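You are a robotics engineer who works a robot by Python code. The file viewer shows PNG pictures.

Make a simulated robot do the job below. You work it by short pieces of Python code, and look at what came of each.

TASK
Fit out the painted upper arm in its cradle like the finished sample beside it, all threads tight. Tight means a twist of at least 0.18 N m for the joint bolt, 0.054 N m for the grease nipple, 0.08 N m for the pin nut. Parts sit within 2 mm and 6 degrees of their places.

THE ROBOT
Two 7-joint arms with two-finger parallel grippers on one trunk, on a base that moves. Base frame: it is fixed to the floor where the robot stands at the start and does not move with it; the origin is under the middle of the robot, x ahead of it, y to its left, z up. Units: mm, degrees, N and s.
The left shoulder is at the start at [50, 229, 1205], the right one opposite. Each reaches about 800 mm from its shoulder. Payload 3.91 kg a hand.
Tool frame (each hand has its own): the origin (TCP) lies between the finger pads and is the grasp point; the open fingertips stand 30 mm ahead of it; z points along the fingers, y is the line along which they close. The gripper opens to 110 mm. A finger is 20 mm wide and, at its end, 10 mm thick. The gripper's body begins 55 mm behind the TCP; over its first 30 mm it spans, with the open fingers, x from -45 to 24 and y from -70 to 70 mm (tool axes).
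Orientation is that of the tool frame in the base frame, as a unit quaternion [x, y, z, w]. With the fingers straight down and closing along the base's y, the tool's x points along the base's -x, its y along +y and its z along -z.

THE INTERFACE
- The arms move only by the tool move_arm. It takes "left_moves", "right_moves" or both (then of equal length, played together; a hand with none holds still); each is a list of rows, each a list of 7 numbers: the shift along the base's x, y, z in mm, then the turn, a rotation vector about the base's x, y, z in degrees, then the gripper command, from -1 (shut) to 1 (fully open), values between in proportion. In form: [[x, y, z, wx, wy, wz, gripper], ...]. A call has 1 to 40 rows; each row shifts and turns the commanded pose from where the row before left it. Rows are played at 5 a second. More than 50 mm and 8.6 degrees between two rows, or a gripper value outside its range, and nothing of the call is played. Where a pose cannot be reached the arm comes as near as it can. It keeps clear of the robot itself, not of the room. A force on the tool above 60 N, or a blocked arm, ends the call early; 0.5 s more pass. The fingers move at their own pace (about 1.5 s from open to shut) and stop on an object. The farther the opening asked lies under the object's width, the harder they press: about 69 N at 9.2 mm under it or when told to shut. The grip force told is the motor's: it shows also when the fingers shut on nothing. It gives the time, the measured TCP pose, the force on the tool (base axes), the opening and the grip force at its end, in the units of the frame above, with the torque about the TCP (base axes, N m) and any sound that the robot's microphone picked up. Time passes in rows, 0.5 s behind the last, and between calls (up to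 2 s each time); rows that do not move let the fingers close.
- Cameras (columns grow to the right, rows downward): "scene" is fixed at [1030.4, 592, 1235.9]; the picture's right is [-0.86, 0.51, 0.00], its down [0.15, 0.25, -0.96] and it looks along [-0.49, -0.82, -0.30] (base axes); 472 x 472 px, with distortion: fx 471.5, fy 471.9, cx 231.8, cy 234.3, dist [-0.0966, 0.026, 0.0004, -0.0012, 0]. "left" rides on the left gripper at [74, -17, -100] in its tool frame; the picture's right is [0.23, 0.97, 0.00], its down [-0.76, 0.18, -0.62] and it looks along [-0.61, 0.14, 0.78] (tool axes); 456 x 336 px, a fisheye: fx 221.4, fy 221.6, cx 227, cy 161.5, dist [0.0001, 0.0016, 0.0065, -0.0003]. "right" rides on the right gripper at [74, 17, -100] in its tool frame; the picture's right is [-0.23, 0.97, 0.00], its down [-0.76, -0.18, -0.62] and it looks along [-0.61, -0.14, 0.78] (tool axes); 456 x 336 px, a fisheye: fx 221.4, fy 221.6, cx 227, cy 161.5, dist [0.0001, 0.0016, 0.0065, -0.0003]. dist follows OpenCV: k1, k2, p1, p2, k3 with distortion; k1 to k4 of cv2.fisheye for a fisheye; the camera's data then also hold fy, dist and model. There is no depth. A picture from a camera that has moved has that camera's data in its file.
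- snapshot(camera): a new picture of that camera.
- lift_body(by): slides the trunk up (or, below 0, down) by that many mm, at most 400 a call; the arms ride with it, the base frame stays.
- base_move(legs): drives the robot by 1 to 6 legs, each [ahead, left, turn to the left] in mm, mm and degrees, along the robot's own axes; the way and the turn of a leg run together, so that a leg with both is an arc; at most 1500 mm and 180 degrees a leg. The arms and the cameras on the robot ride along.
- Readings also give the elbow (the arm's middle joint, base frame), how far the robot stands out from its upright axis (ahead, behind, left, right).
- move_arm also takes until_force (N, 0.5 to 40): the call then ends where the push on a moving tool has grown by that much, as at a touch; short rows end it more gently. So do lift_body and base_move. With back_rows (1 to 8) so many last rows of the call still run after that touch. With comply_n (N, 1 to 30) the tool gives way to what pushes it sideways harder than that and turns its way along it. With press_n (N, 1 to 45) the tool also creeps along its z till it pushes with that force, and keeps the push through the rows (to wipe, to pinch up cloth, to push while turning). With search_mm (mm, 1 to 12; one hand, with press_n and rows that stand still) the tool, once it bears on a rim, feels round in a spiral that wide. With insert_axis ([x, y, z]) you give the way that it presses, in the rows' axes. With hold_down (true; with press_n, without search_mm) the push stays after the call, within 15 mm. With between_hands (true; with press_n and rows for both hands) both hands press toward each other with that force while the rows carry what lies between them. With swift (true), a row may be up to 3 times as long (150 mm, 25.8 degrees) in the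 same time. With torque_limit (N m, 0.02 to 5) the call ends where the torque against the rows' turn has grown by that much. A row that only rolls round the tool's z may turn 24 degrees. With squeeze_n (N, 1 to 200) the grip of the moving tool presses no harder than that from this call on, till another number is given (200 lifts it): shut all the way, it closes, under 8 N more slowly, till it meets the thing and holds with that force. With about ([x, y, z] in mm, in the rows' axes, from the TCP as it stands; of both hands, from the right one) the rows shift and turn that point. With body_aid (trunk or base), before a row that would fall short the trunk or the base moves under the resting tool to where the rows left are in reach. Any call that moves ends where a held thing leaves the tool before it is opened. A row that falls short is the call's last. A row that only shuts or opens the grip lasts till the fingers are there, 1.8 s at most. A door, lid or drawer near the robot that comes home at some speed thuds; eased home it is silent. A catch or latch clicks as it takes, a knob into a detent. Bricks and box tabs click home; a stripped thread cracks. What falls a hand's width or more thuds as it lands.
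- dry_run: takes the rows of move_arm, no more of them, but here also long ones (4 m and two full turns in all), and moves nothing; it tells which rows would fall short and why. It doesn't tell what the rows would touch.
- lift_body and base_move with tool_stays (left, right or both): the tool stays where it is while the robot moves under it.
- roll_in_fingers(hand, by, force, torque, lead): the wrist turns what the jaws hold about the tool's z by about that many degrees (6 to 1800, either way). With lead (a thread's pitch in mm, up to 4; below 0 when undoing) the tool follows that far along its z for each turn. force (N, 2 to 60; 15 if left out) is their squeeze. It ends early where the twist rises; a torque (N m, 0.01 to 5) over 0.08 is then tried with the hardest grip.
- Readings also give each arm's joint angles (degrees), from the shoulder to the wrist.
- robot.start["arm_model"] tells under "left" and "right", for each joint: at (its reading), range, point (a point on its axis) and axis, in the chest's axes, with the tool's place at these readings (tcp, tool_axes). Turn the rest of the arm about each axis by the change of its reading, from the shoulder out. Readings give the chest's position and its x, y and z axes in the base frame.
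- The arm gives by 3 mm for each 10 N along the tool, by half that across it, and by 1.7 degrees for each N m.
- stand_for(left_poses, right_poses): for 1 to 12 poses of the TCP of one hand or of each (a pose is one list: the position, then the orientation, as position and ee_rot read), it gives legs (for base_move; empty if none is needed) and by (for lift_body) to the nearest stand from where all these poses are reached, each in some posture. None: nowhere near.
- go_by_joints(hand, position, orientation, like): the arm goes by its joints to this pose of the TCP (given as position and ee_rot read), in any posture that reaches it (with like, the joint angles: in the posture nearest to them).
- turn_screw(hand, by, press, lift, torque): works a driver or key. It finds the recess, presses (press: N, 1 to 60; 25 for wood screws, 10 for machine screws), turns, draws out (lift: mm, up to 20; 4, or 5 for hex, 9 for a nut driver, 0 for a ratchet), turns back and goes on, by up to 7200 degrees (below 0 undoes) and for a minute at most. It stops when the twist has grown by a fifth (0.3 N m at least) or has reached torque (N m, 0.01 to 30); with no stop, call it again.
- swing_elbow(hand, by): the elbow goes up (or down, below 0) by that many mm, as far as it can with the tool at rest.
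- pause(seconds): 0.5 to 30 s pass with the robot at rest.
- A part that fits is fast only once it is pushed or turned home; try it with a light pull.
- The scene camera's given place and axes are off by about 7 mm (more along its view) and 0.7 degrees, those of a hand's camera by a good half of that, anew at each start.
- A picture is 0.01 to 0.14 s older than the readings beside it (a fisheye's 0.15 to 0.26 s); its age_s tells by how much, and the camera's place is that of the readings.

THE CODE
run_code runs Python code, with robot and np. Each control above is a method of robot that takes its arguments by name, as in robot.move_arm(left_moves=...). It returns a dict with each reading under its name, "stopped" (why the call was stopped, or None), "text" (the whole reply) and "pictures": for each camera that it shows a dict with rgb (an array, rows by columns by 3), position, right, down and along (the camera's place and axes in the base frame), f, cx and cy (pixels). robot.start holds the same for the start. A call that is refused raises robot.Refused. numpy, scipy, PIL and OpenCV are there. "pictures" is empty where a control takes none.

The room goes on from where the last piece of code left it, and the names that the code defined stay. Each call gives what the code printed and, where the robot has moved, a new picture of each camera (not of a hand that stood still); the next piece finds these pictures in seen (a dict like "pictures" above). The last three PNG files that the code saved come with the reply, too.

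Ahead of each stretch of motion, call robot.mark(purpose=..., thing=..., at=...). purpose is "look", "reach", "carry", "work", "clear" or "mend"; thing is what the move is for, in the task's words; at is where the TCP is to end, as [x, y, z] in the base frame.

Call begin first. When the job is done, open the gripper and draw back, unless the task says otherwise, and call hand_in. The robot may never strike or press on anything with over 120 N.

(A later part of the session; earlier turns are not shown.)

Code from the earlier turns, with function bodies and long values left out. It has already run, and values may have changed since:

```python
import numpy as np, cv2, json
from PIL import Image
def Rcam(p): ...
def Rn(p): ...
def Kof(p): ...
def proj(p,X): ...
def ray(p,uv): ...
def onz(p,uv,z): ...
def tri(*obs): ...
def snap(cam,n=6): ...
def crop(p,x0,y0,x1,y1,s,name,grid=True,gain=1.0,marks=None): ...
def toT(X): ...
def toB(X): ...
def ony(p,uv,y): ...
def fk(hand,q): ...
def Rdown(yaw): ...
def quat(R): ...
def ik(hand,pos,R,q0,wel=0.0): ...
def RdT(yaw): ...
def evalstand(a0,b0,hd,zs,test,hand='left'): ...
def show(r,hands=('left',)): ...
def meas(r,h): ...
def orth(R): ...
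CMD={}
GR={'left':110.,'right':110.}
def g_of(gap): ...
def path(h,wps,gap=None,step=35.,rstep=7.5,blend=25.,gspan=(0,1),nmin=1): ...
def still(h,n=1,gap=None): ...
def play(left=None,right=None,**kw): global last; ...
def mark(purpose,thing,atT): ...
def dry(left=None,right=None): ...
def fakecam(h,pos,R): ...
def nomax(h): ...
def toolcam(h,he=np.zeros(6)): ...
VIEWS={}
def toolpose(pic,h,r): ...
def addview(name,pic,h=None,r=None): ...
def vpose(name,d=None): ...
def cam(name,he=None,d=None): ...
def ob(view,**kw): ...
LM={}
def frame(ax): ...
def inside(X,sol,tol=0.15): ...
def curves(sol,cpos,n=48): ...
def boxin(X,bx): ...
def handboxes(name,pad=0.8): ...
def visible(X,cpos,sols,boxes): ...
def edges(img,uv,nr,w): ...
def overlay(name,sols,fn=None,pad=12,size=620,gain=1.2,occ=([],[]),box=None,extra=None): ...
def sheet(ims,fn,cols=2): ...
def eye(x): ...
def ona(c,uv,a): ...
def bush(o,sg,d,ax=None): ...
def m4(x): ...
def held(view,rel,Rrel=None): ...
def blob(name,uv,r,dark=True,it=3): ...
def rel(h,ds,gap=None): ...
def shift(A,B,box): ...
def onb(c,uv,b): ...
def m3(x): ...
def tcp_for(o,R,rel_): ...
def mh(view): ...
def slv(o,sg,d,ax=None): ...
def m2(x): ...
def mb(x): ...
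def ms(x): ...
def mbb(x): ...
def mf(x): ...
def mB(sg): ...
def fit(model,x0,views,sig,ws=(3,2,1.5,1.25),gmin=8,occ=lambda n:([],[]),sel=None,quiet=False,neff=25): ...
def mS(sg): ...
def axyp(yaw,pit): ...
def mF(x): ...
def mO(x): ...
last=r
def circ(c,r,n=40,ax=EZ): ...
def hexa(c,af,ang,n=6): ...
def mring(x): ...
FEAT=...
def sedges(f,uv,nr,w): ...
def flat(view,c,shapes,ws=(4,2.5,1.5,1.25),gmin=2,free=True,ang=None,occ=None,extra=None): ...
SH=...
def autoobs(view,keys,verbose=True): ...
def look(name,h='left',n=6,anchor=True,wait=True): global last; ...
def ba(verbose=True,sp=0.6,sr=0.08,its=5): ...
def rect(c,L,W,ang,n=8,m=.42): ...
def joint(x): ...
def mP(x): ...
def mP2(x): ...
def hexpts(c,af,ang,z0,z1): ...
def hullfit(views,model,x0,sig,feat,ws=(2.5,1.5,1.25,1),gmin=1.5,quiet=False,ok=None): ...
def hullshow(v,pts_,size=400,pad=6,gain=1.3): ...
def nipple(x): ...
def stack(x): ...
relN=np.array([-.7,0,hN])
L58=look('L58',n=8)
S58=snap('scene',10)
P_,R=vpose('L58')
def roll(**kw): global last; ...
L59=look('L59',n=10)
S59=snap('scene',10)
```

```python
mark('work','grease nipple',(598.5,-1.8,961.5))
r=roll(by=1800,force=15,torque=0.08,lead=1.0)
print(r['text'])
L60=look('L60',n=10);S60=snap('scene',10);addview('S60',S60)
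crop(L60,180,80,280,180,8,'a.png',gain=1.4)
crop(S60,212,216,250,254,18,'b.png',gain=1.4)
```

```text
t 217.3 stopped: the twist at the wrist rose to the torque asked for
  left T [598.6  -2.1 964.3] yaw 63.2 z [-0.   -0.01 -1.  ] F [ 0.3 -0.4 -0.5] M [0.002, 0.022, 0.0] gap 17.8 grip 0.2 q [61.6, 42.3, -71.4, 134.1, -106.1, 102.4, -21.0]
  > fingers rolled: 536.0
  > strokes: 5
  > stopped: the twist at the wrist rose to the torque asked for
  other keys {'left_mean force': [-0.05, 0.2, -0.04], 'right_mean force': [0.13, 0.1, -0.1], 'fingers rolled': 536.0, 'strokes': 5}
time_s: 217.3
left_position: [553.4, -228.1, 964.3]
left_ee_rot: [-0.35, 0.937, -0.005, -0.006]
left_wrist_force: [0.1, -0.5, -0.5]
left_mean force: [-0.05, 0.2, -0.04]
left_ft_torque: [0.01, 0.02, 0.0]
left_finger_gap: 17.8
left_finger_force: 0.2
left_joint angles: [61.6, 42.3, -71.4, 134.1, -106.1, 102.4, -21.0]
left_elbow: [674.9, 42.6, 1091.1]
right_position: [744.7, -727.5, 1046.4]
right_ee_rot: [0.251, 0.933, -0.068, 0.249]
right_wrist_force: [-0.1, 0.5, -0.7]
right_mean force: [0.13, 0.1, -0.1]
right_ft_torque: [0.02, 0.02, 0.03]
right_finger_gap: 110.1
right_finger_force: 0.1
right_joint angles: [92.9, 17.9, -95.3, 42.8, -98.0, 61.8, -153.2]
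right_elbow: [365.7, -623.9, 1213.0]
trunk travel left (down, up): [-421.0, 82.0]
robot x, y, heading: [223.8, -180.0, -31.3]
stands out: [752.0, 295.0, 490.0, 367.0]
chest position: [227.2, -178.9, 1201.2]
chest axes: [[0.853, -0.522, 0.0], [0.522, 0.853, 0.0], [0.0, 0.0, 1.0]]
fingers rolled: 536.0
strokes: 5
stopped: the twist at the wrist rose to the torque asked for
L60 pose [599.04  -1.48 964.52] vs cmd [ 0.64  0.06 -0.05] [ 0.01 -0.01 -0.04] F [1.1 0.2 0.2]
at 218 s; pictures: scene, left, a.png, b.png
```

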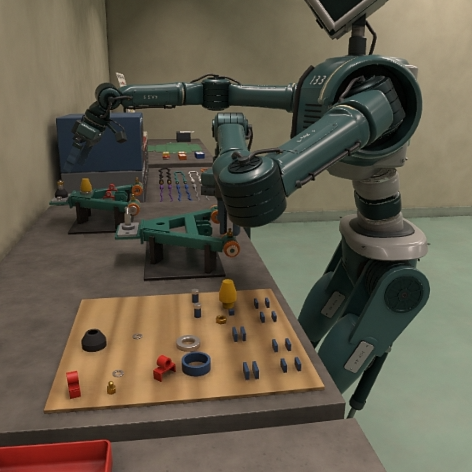

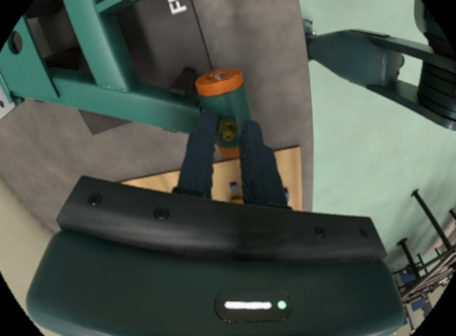

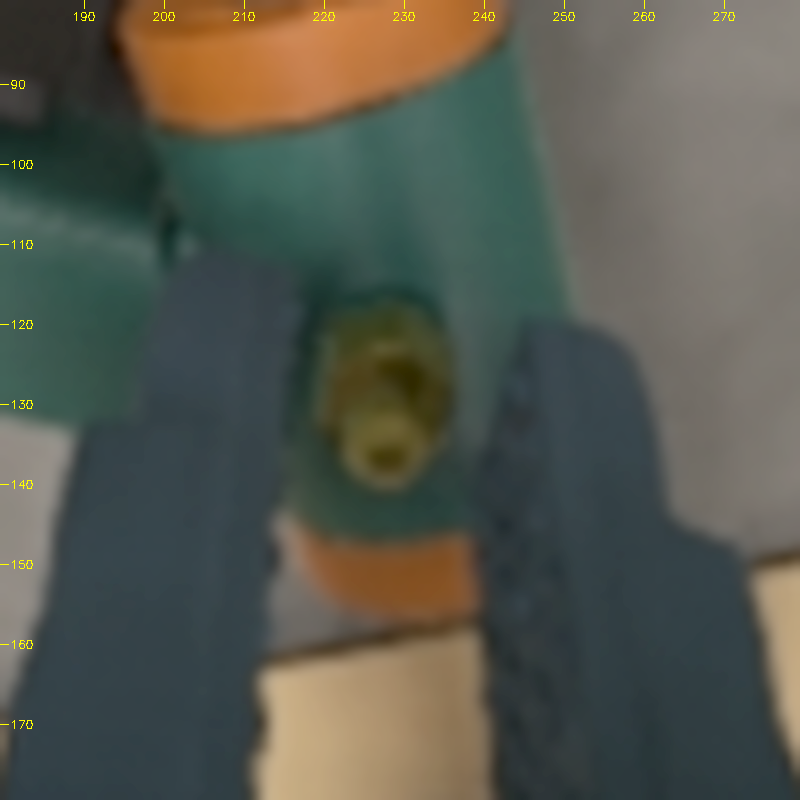

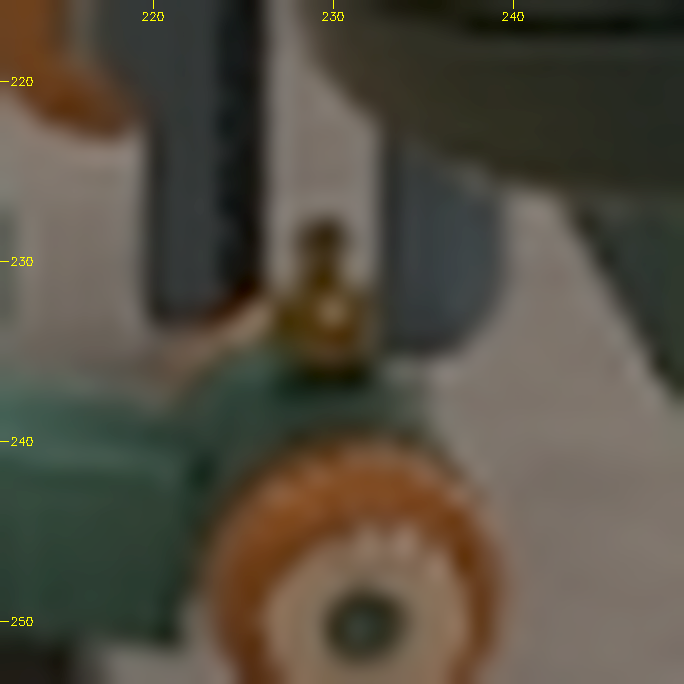

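```python
def ballz(v,uv,ab):
    C=cam(v);r_=ray(C,uv)[0];o=C['position'];t=((np.array(ab)-o[:2])@r_[:2])/(r_[:2]@r_[:2]);return (o+r_*t)
xe=fit(stack,[598.4,-2.2,909.9,0,8.6],['S22','L18'],[1,1,1,.01,.2],gmin=5)
print('work ball',ballz('S60',(229.5,229.2),xe[:2]),'axis z',xe[2])
xs_=fit(stack,[817.5,-362.1,909.9,0,8.6],['S0','R1'],[2,2,2,.01,.2],gmin=5)
print('sample ball',ballz('S0',(132.6,194.3),xs_[:2]),'axis z',xs_[2])
xsr=fit(stack,[817.3,-613,909.9,0,8.6],['R2'],[3,3,2,.01,.2],gmin=5,ws=(5,4,3,2,1.5))
print('sample right ball (R2)',ballz('R2',(55.7,48.0),xsr[:2]),'axis z',xsr[2])
xe60=fit(stack,[598.4,-2.2,909.9,0,8.6],['L60'],[1.5,1.5,.3,.01,.2],gmin=5)
print('work ball (L60)',ballz('L60',(227.9,135.8),xe60[:2]),'axis z',xe60[2])
sheet([overlay('R2',stack(xsr),gain=1.4),overlay('S0',stack(xs_),gain=1.4)],'a.png')
```

```text
fit [598.59  -3.07 909.97   0.     8.82] sd [0.07 0.07 0.19 0.   0.1 ] n {'S22': 124, 'L18': 178} med px 0.28
work ball [598.18  -3.01 942.93] axis z 909.9701765982735
fit [ 817.9  -360.21  912.15   -0.      8.71] sd [0.27 0.21 0.35 0.01 0.17] n {'S0': 155, 'R1': 199} med px 0.25
sample ball [ 817.22 -360.26  945.11] axis z 912.1502988843513
fit [ 816.47 -610.93  910.58    0.      8.62] sd [0.18 0.56 0.67 0.   0.15] n {'R2': 167} med px 0.15
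sample right ball (R2) [ 815.53 -611.18  945.25] axis z 910.5780167642555
fit [599.26  -2.75 910.08   0.01   8.62] sd [0.16 0.14 0.27 0.01 0.12] n {'L60': 142} med px 0.22
work ball (L60) [598.6   -2.59 945.95] axis z 910.0793267161339
at 218 s; pictures: a.png
```

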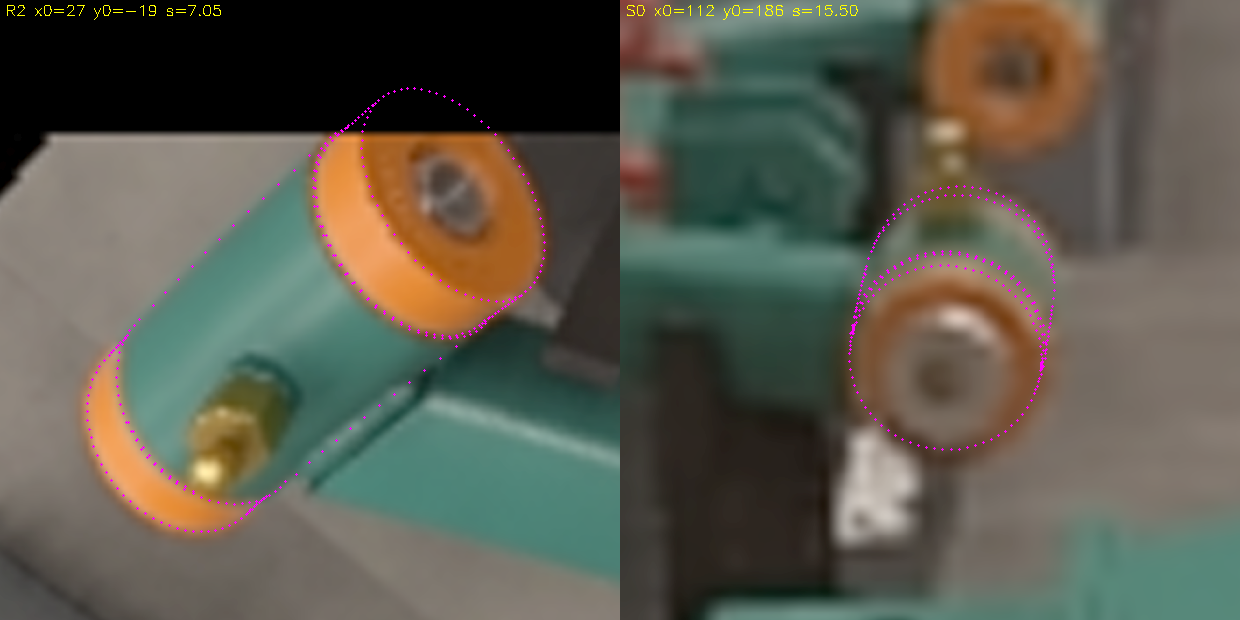

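```python
p0=CMD['left'][0];CMD['left'][1]=VIEWS['L60']['R'].copy()
tg=np.array([815.0+1,393.8+.5,894])
rows=path('left',[(p0+[0,0,28],None),((780,340,965),RdT(170)),((tg[0],tg[1],930),RdT(180)),(tg,None)],gap=22,blend=12)
t=dry(rows)
if 'every row' in t:
    mark('reach','grease nipple',tg-[1,.5,16])
    r=play(rows)
    L61=look('L61',n=10)
    autoobs('L61',['washer2','washer1','ring'])
    xn2=hullfit(['L61'],nipple,[815,393.8,846.3,30,11,7,13.8,3],[1,1,.05,15,.3,.5,.3,.3],'brass')
    crop(L61,200,85,260,145,14,'a.png',gain=1.3,marks=proj(cam('L61'),hexpts(xn2[:3],11,xn2[3],0,7)))
    print(last['left_elbow'])
```

```text
20 rows; every row is in reach
t 222.4 stopped: None
  left T [816.8 394.5 891.9] yaw -179.9 z [-0. -0. -1.] F [-0.4  0.8  0.3] M [-0.017, 0.015, -0.01] gap 22.3 grip 0.1 q [57.3, 68.7, -65.2, 65.6, -97.9, 80.0, 4.3]
  > left joints allow a turn about the tool's z of: [170.0, -160.0]
  cmd [816.  394.3 894. ] meas-cmd [[0.8, 0.2, -2.1], [0.7, 1.4, -1.5]] drot [-0.02  0.11  0.05]
L61 pose [817.43 395.25 892.43] vs cmd [ 1.43  0.95 -1.57] [-0.01  0.05 -0.08] F [-0.3  0.1 -0.2]
L61 washer2 [-0.1 -0.7] [np.float64(7.85), np.float64(4.27)] err 0.10 frac 0.93 
L61 washer1 [-0.6 -0.5] [np.float64(7.85), np.float64(3.98)] err 0.12 frac 1.00 
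hull [814.94 393.75 846.3   15.56  11.02   7.02  13.72   2.85] sd [0.16 0.1  0.05 2.86 0.16 0.41 0.28 0.19] n [48] med 0.25
[631.8, 170.9, 1136.1]
at 223 s; pictures: scene, left, a.png
```

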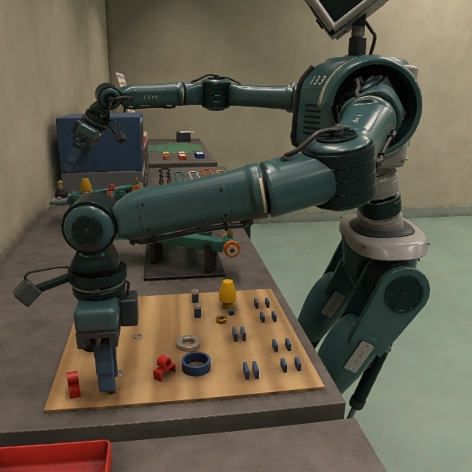

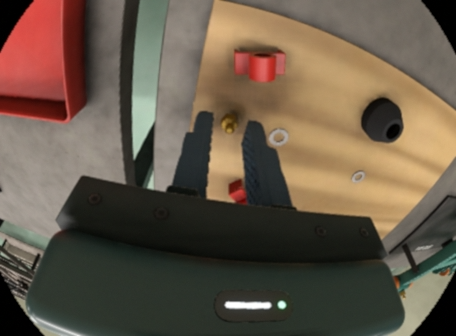

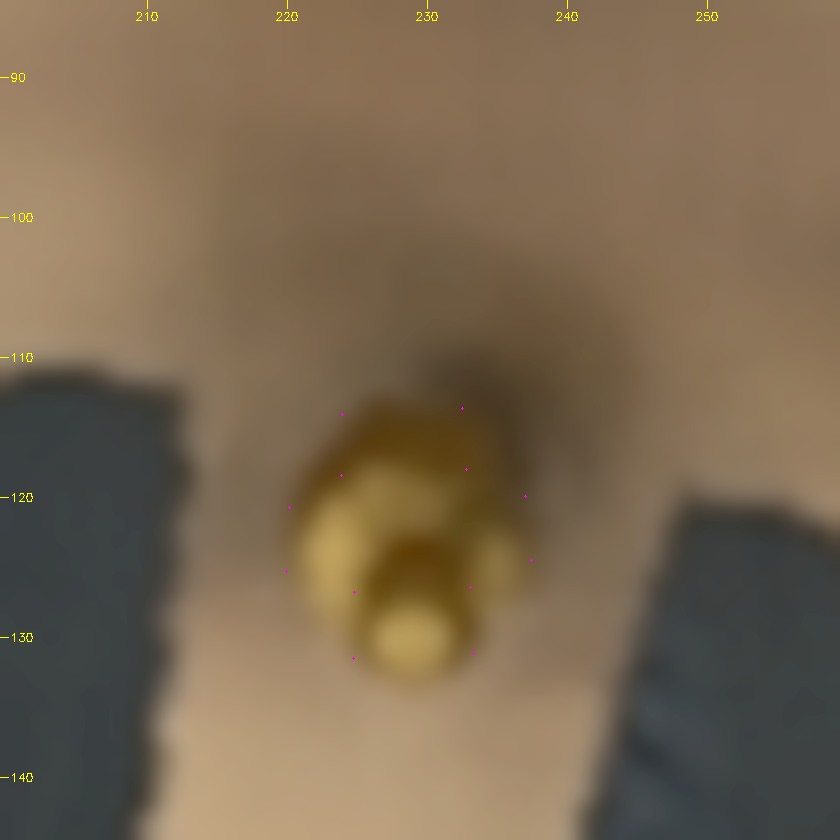

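```python
r=play(path('left',[((815.0,393.8,884),RdT(158)),((815.0,393.8,878.6),None)],step=10,rstep=8.4,blend=3),until_force=4)
L62=look('L62',n=8)
xn2=hullfit(['L62'],nipple,[815,393.8,846.3,8,11,7,13.8,3],[1,1,.05,10,.3,.5,.3,.3],'brass')
P_,R=vpose('L62');e=R.T@(xn2[:3]-P_);print('nipple in tool',e)
crop(L62,200,95,260,155,12,'a.png',gain=1.3,marks=proj(cam('L62'),[P_+R@[0,0,e[2]-z] for z in (0,7,14)]))
if abs(e[0])<1.0 and abs(e[1])<1.6:
    r=play(still('left',1,gap=0),squeeze_n=25)
    L63=look('L63',n=8,wait=False)
    crop(L63,200,95,260,155,12,'b.png',gain=1.3,marks=proj(cam('L62'),[P_+R@[0,0,e[2]-z] for z in (0,7,14)]))
```

```text
t 224.3 stopped: None
  left T [815.1 392.7 880.2] yaw 158.2 z [-0.  0. -1.] F [-0.2  0.3 -0.6] M [0.005, 0.013, 0.01] gap 22.3 grip 0.0 q [55.9, 68.6, -65.8, 66.0, -97.7, 78.1, -17.0]
  > left joints allow a turn about the tool's z of: [150.0, -190.0]
  cmd [815.  393.8 878.6] meas-cmd [[0.1, -1.1, 1.6], [-1.4, -0.7, 1.0]] drot [0.11 0.11 0.15]
L62 pose [814.34 392.89 879.51] vs cmd [-0.66 -0.91  0.91] [-0.02  0.05  0.2 ] F [-0.2  0.5 -0.2]
hull [815.   393.64 846.3   -9.01  11.23   7.11  13.94   3.24] sd [0.16 0.09 0.05 2.64 0.16 0.45 0.27 0.16] n [52] med 0.18
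nipple in tool [ 0.35 -0.96 33.21]
t 226.2 stopped: None
  left T [815.1 392.6 880.3] yaw 158.3 z [ 0.  0. -1.] F [-0.  -1.  -0.5] M [0.021, -0.024, 0.01] gap 9.7 grip 30.7 q [55.9, 68.6, -65.8, 66.0, -97.7, 78.1, -16.9]
  > left joints allow a turn about the tool's z of: [150.0, -190.0]
  cmd [814.34 392.89 879.51] meas-cmd [[0.8, -0.3, 0.8], [-0.7, 0.2, 0.2]] drot [ 0.   -0.    0.26]
L63 pose [814.32 392.85 879.55] vs cmd [-0.02 -0.04  0.03] [-0.02  0.05  0.2 ] F [-0.  -1.  -0.5]
at 226 s; pictures: scene, left, a.png, b.png
```

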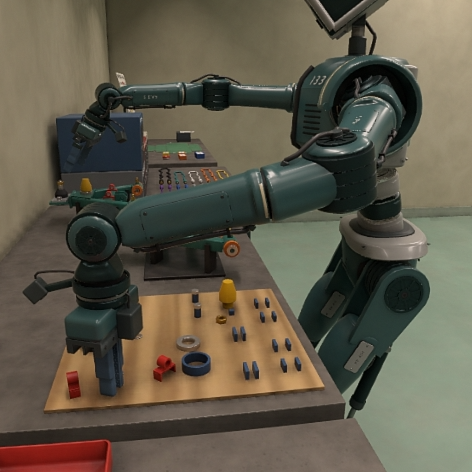

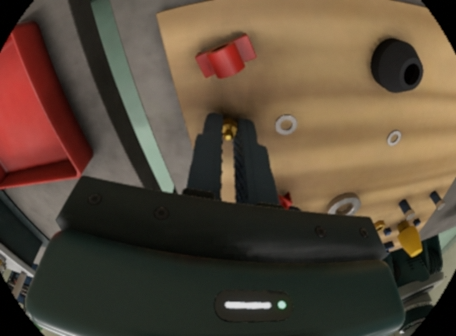

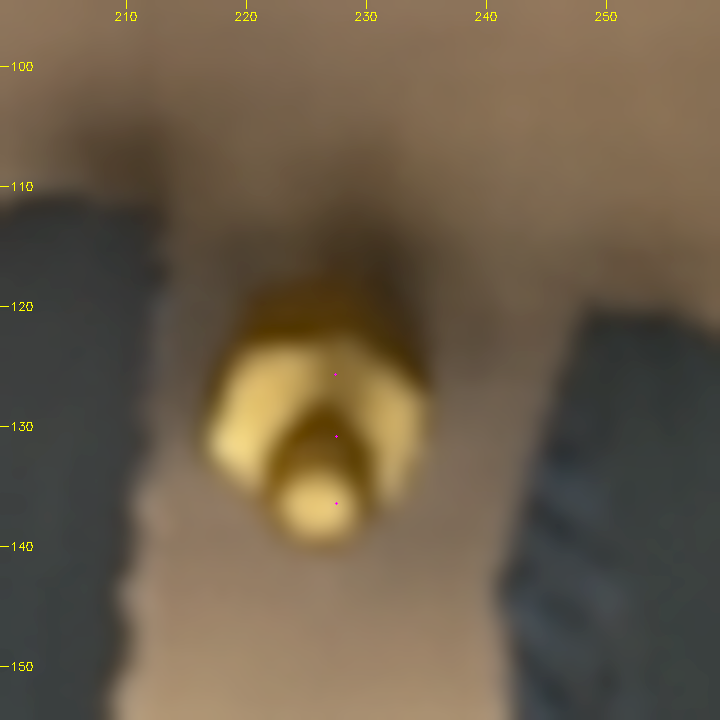

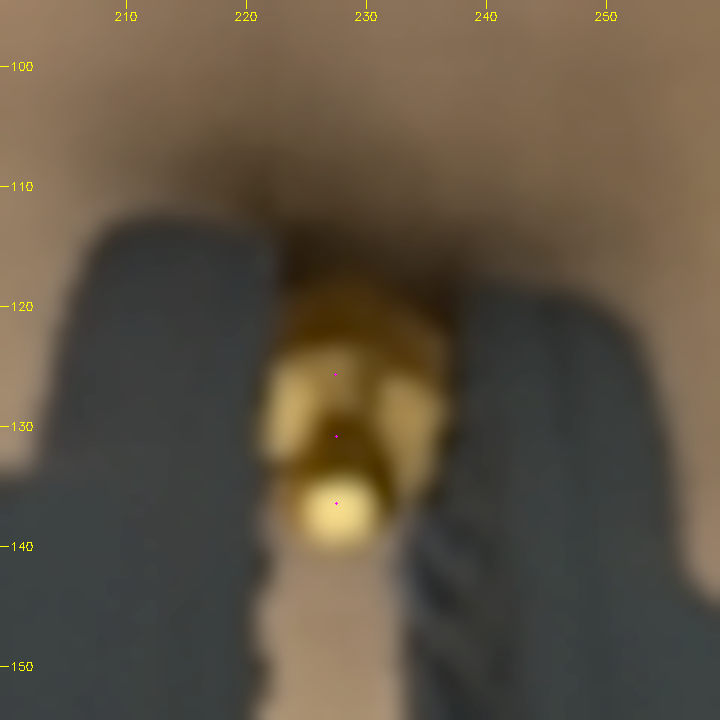

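```python
hN=33.2;relN=np.array([.2,0,hN]);P_=CMD['left'][0]
tg=np.array([598.4,-253.3+1,938+hN-1])
rows=path('left',[(P_+[0,0,50],None),((690,100,1005),RdT(172)),((605,-225,1005),RdT(180)),((tg[0],tg[1],tg[2]+22),None),(tg,None)],step=35,blend=14)
t=dry(rows)
if 'every row' in t:
    mark('carry','grease nipple',tg-[0,1,4])
    r=play(rows)
    L64=look('L64',n=10)
    xe=fit(stack,[598.4,-253.3,909.8,0,8.6],['L64'],[1.5,1.5,.3,.01,.2],gmin=5)
    P_,R=vpose('L64');print('nipple base',P_+R@relN)
    overlay('L64',stack(xe),'a.png',size=900,gain=1.4)
```

```text
24 rows; every row is in reach
t 231.4 stopped: None
  left T [ 598.  -252.1  969.8] yaw -179.9 z [ 0.  0. -1.] F [-0.9 -0.5  0. ] M [0.048, -0.013, -0.01] gap 9.7 grip 31.1 q [78.6, -5.2, -86.7, 90.9, -101.4, 94.7, 104.8]
  > left joints allow a turn about the tool's z of: [270.0, -70.0]
  cmd [ 598.4 -252.3  970.2] meas-cmd [[-0.4, 0.2, -0.4], [-0.6, 0.6, -2.5]] drot [ 0.25 -0.07  0.05]
L64 pose [ 597.56 -252.52  969.13] vs cmd [-0.84 -0.22 -1.07] [ 0.1  -0.12  0.07] F [-1.4 -0.2 -0.2]
fit [ 597.98 -252.56  909.83    0.01    8.73] sd [0.15 0.09 0.26 0.   0.11] n {'L64': 155} med px 0.25
nipple base [ 597.83 -252.46  935.93]
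at 232 s; pictures: scene, left, a.png
```

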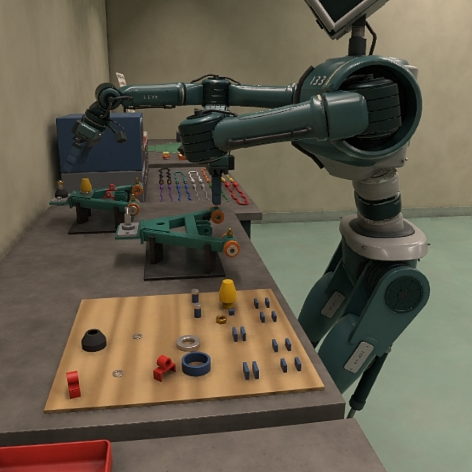

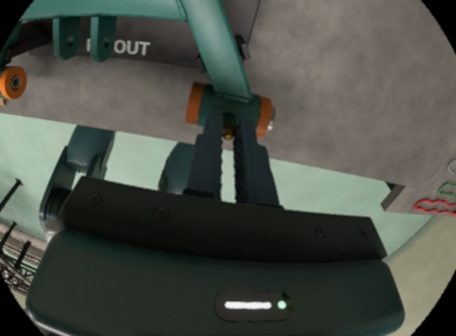

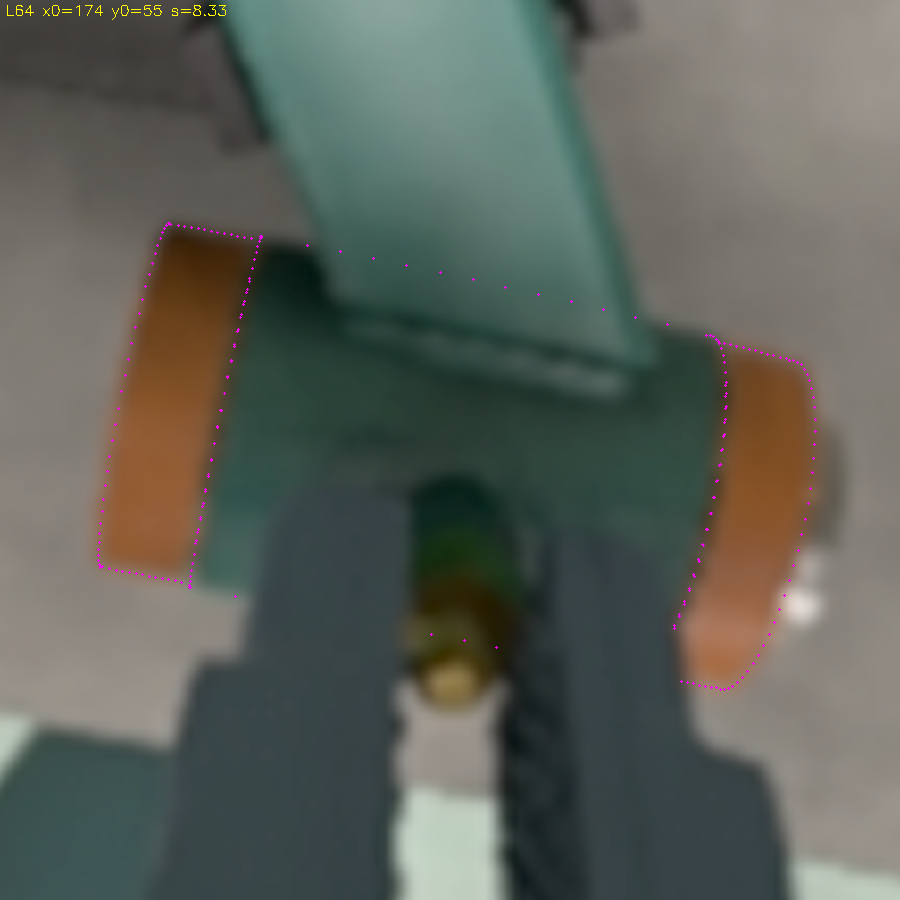

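```python
mark('work','grease nipple',(597.7,-252.5,966))
r=play(rel('left',[(0,0,-1.5)]*5),until_force=3)
r=play(rel('left',[(0,0,0,0,0,-20)]*9),press_n=3,torque_limit=0.12)
L65=look('L65',n=8)
xe=fit(stack,[598.4,-253.3,909.8,0,8.6],['L65'],[1.5,1.5,.3,.01,.2],gmin=5)
P_,R=vpose('L65');print('nipple base',P_+R@relN)
crop(L65,180,80,280,180,7,'a.png',gain=1.4)
```

```text
t 233.1 stopped: stopped in row 4 (left hand): the force on the tool changed by as much as was asked; the commanded pose now lies on the row's line, as far along as the tool got
  left T [ 597.6 -251.4  966.1] yaw -179.9 z [ 0.  0. -1.] F [ 0.3 -0.6 -1.7] M [-0.035, 0.007, 0.01] gap 9.7 grip 31.2 q [78.4, -5.2, -87.0, 91.0, -101.7, 94.3, 104.9]
  > left joints allow a turn about the tool's z of: [270.0, -70.0]
  > stopped in row 4 (left hand): the force on the tool changed by as much as was asked; the commanded pose now lies on the row's line, as far along as the tool got
  cmd [ 597.56 -252.52  961.63] meas-cmd [[0.0, 1.1, 4.5], [-0.6, 0.3, 3.5]] drot [ 0.13 -0.09  0.05]
  re-anchored [ 597.3  -251.82  965.61]
t 235.3 stopped: None
  left T [ 596.9 -253.9  965.8] yaw -0.3 z [ 0.   -0.01 -1.  ] F [ 2.8 -0.9  3.2] M [0.019, 0.008, -0.01] gap 9.7 grip 30.6 q [85.6, -5.0, -93.7, 91.1, -94.6, 86.6, -74.6]
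  > left joints allow a turn about the tool's z of: [90.0, -250.0]
  cmd [ 597.3  -251.82  965.61] meas-cmd [[-0.4, -2.1, 0.2], [0.4, -0.1, -1.0]] drot [-0.34 -0.07 -0.29]
  re-anchored [ 597.3  -252.92  965.21]
L65 pose [ 597.94 -252.41  965.27] vs cmd [0.63 0.51 0.06] [-0.22 -0.04 -0.27] F [ 3.1 -0.8  3.1]
fit [ 596.51 -252.66  909.94    0.      8.77] sd [0.14 0.07 0.25 0.   0.1 ] n {'L65': 141} med px 0.17
nipple base [ 597.76 -252.54  932.07]
at 236 s; pictures: scene, left, a.png
```

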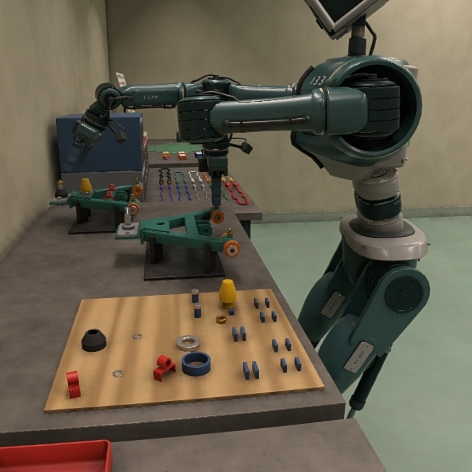

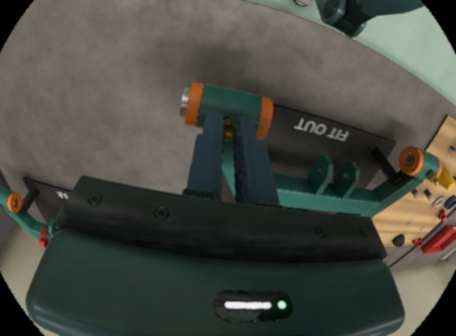

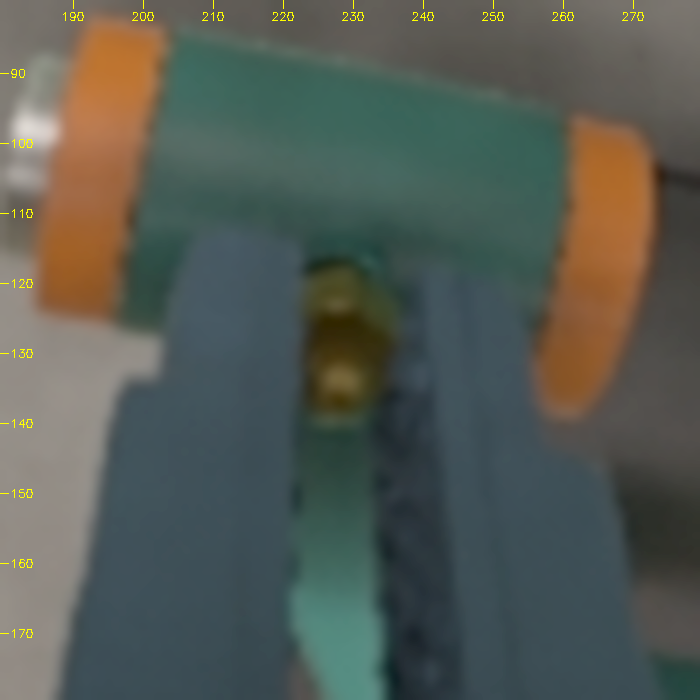

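```python
r=roll(by=1500,force=15,torque=0.08,lead=1.0)
L66=look('L66',n=8);S66=snap('scene',10);addview('S66',S66)
crop(L66,180,80,280,180,7,'a.png',gain=1.4)
crop(S66,198,190,236,228,18,'b.png',gain=1.4)
```

```text
t 294.8 stopped: the twist at the wrist rose to the torque asked for
  left T [ 598.4 -250.9  963.4] yaw 60.4 z [ 0.  0. -1.] F [-0.2 -0.9 -0.4] M [-0.015, -0.017, 0.02] gap 18.0 grip 0.0 q [88.1, -5.5, -96.4, 90.9, -92.2, 84.0, -13.7]
  > fingers rolled: 896.0
  > strokes: 7
  > stopped: the twist at the wrist rose to the torque asked for
  other keys {'left_mean force': [0.2, 0.16, 0.05], 'right_mean force': [-0.06, -0.01, -0.21], 'fingers rolled': 896.0, 'strokes': 7}
L66 pose [ 598.43 -251.34  963.3 ] vs cmd [0.65 0.14 0.35] [ 0.01 -0.    0.  ] F [0.  0.  0.4]
at 295 s; pictures: scene, left, a.png, b.png
```

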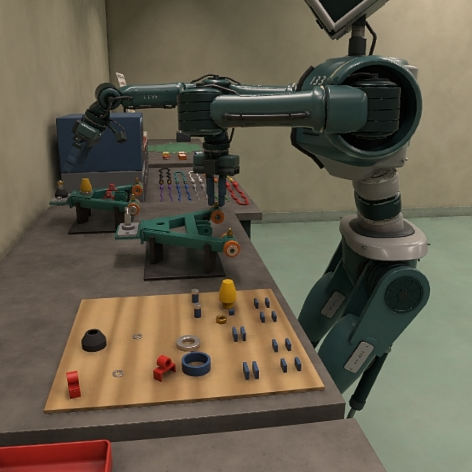

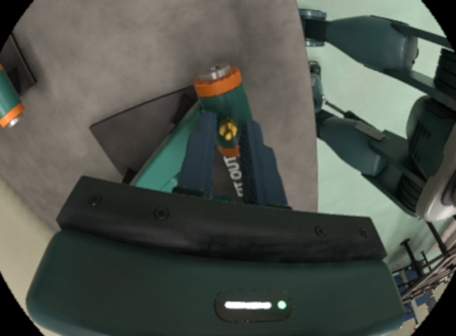

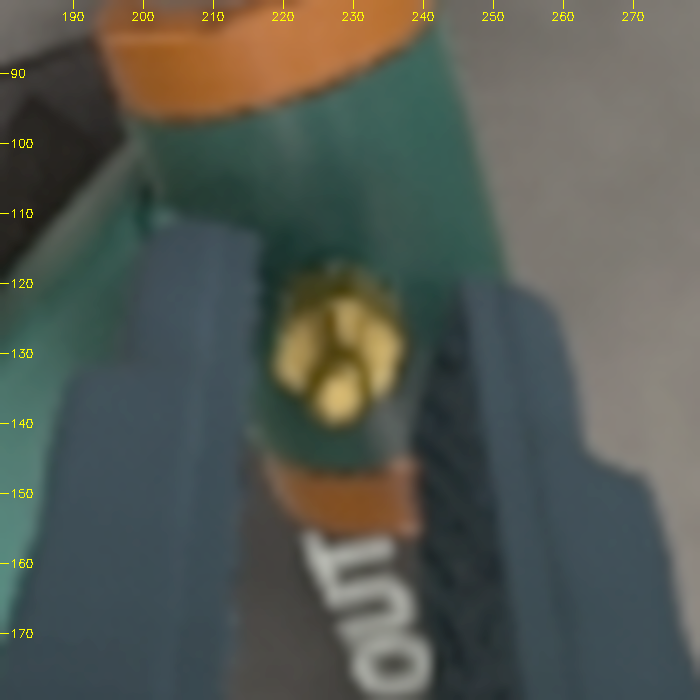

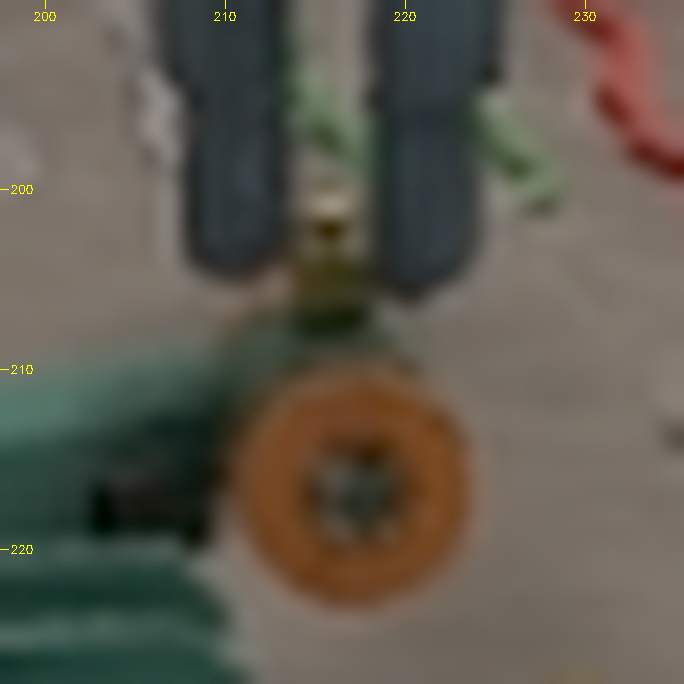

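```python
Image.fromarray(cv2.resize(VIEWS['S66']['pic']['rgb'],None,fx=2,fy=2,interpolation=cv2.INTER_CUBIC)).save('a.png')
ims=[cv2.resize(VIEWS[v]['pic']['rgb'],None,fx=1.6,fy=1.6,interpolation=cv2.INTER_CUBIC) for v in ['L66','L61','L63','L53']]
sheet(ims,'b.png')
ims=[cv2.resize(VIEWS[v]['pic']['rgb'],None,fx=1.6,fy=1.6,interpolation=cv2.INTER_CUBIC) for v in ['R2','R45','L45','L12']]
sheet(ims,'c.png')
print(last['text'])
```

```text
time_s: 295.3
left_position: [459.2, -458.3, 963.4]
left_ee_rot: [-0.327, 0.945, -0.001, 0.002]
left_wrist_force: [0.0, 0.0, 0.4]
left_mean force: [-0.18, 0.04, -0.23]
left_ft_torque: [0.03, 0.01, -0.01]
left_finger_gap: 18.0
left_finger_force: 0.0
left_joint angles: [88.1, -5.4, -96.4, 90.9, -92.2, 84.0, -13.7]
left_elbow: [627.1, -210.3, 1186.9]
right_position: [744.7, -727.5, 1046.4]
right_ee_rot: [0.251, 0.933, -0.068, 0.249]
right_wrist_force: [-0.4, 0.5, 0.4]
right_mean force: [0.09, 0.01, -0.18]
right_ft_torque: [-0.01, 0.03, -0.02]
right_finger_gap: 110.1
right_finger_force: 0.1
right_joint angles: [93.0, 17.9, -95.3, 42.8, -98.0, 61.9, -153.3]
right_elbow: [363.0, -622.8, 1216.7]
trunk travel left (down, up): [-420.0, 83.0]
robot x, y, heading: [223.8, -180.0, -31.3]
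stands out: [752.0, 295.0, 295.0, 367.0]
chest position: [227.3, -179.1, 1197.9]
chest axes: [[0.853, -0.522, 0.0], [0.522, 0.853, 0.0], [0.0, 0.0, 1.0]]
at 295 s; pictures: a.png, b.png, c.png
```

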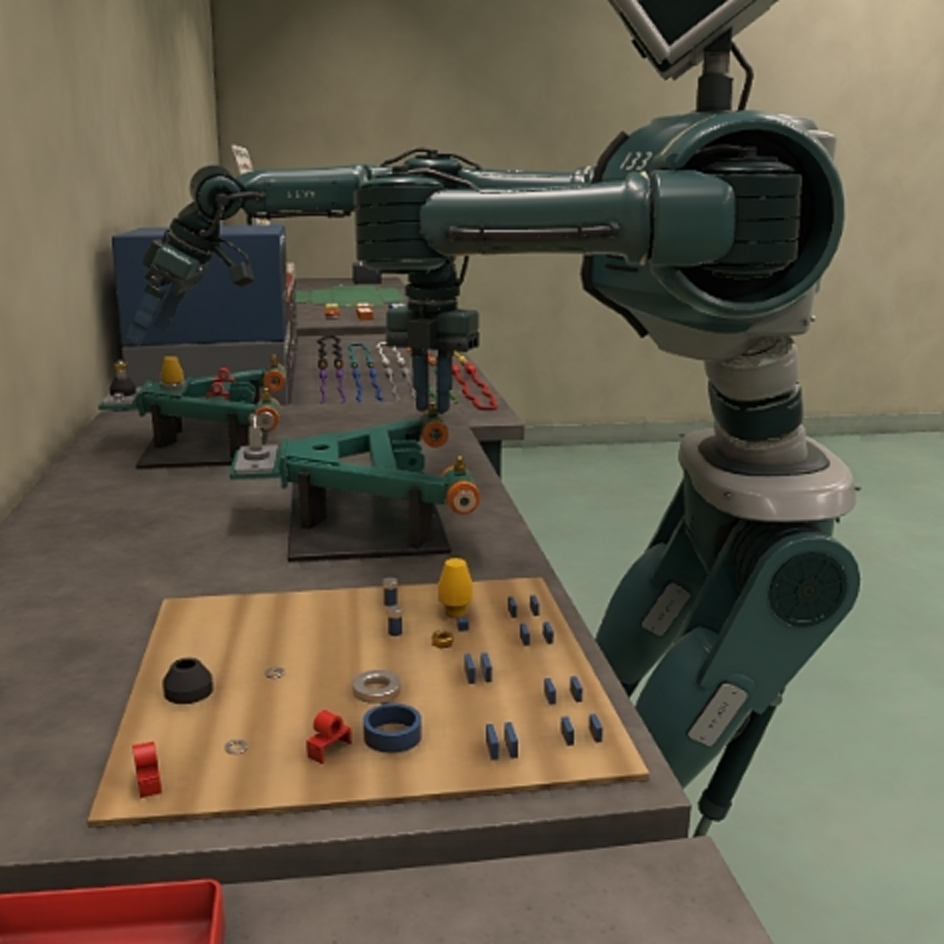

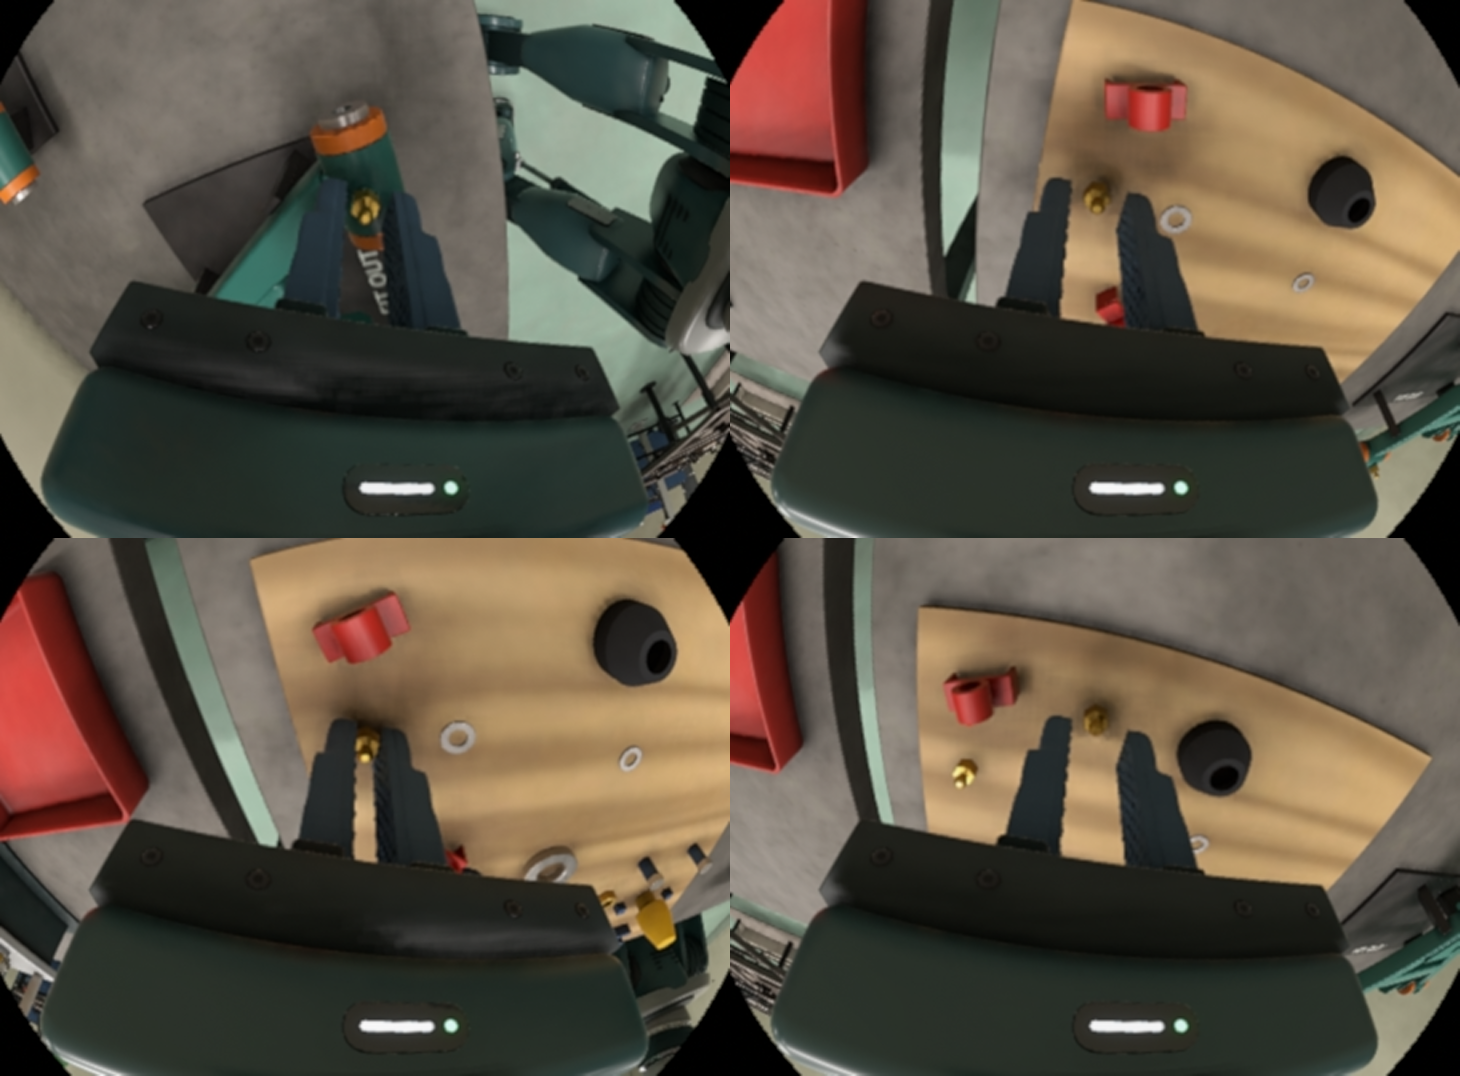

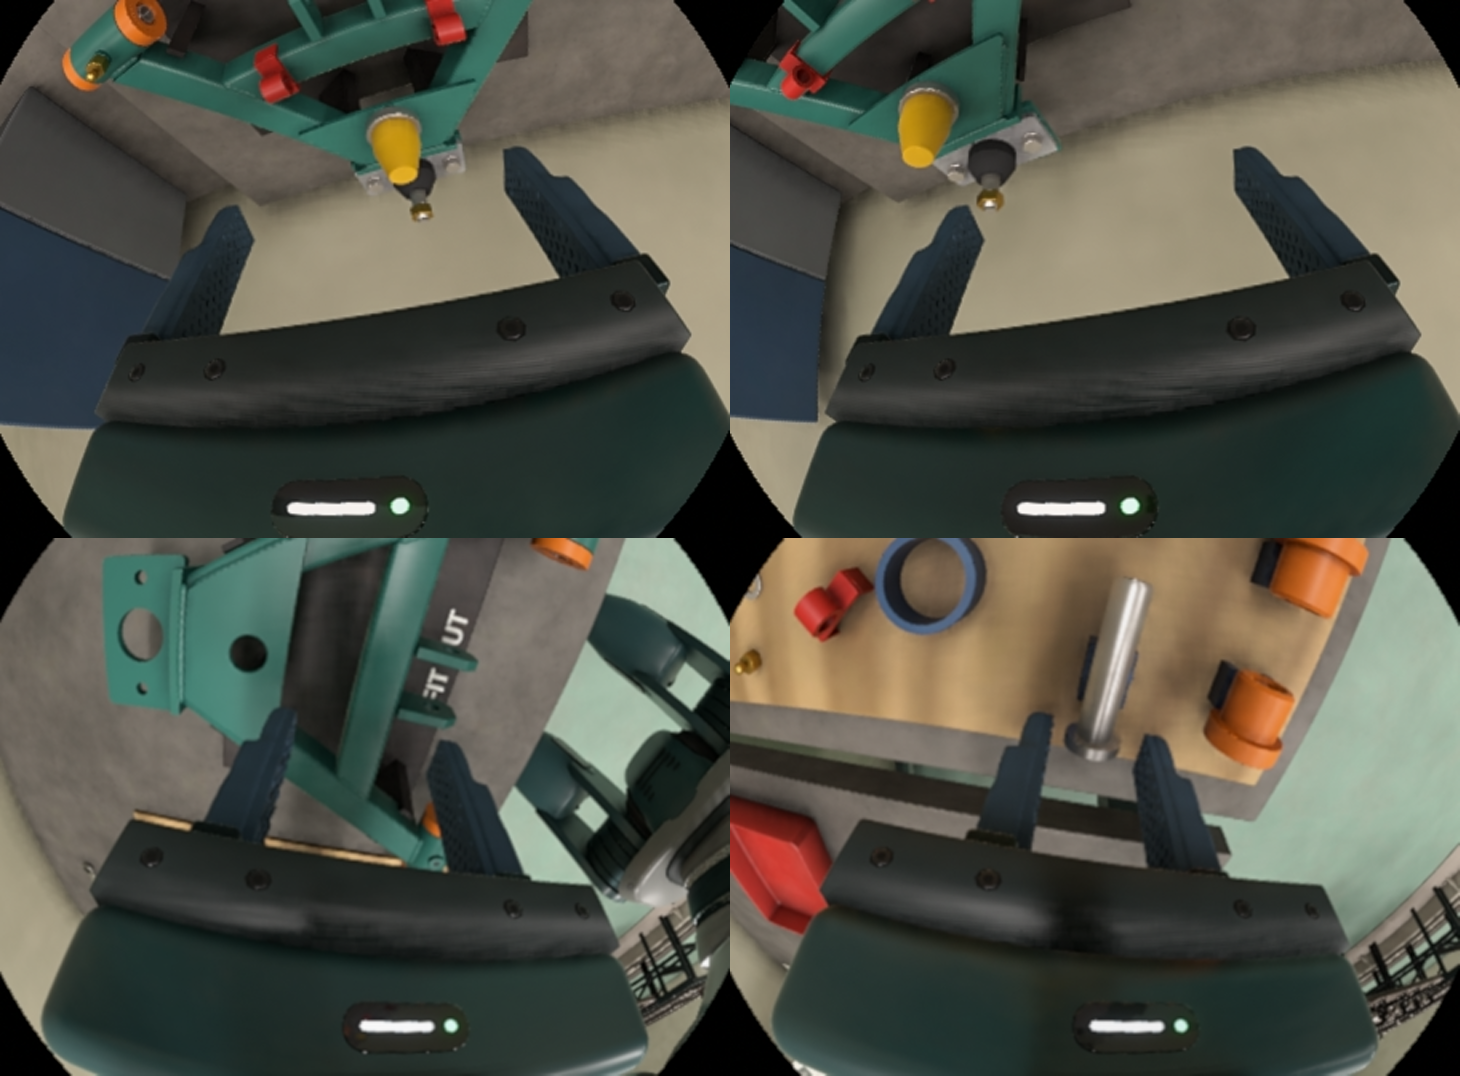

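```python
crop(VIEWS['R45']['pic'],90,40,220,150,7,'a.png',gain=1.3)
crop(VIEWS['R2']['pic'],200,60,310,150,8,'b.png',gain=1.3)
ims=[]
for v,k in [('L63','washer2'),('L61','washer2'),('L63','washer1'),('L61','washer1')]:
    s=flat(v,LM[k],SH[k]); print(v,k,s['X'].round(1),s['size'],s['err'],s['frac'])
    ims.append(overlay(v,s['mod'],size=400,pad=8))
sheet(ims,'c.png')
print(SH)
```

```text
L63 washer2 [809.6 351.7 847.2] [np.float64(7.9), np.float64(4.27)] 0.07632492224589671 1.0
L61 washer2 [809.8 351.7 847.2] [np.float64(7.85), np.float64(4.27)] 0.10063685126006452 0.925
L63 washer1 [785.9 248.9 847.2] [np.float64(7.86), np.float64(4.17)] 0.0855985645832959 1.0
L61 washer1 [786.1 249.1 847.2] [np.float64(7.85), np.float64(3.98)] 0.11873265656133118 1.0
{'ring': [('c', 18.5, 'grey'), ('c', 10.3, 'nogrey')], 'washer1': [('c', 8, 'grey'), ('c', 4.3, 'nogrey')], 'washer2': [('c', 8, 'grey'), ('c', 4.3, 'nogrey')], 'bumphole': [('c', 10.3, 'holeG')], 'jointhole': [('c', 16, 'holeG')], 'boltL': [('c', 4.2, 'holeG')], 'boltR': [('c', 4.2, 'holeG')], 'nipL': [('c', 2.8, 'holeG')], 'nipR': [('c', 2.8, 'holeG')], 'nut': [('c', 5, 'dark')], 'jhole': [('c', 4.2, 'dark')], 'jhole2': [('c', 4.2, 'dark')], 'bolt1': [('c', 7, 'grey')], 'bolt2': [('c', 7, 'grey')], 'bump top': [('c', 9.5, 'bright')]}
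at 295 s; pictures: a.png, b.png, c.png
```

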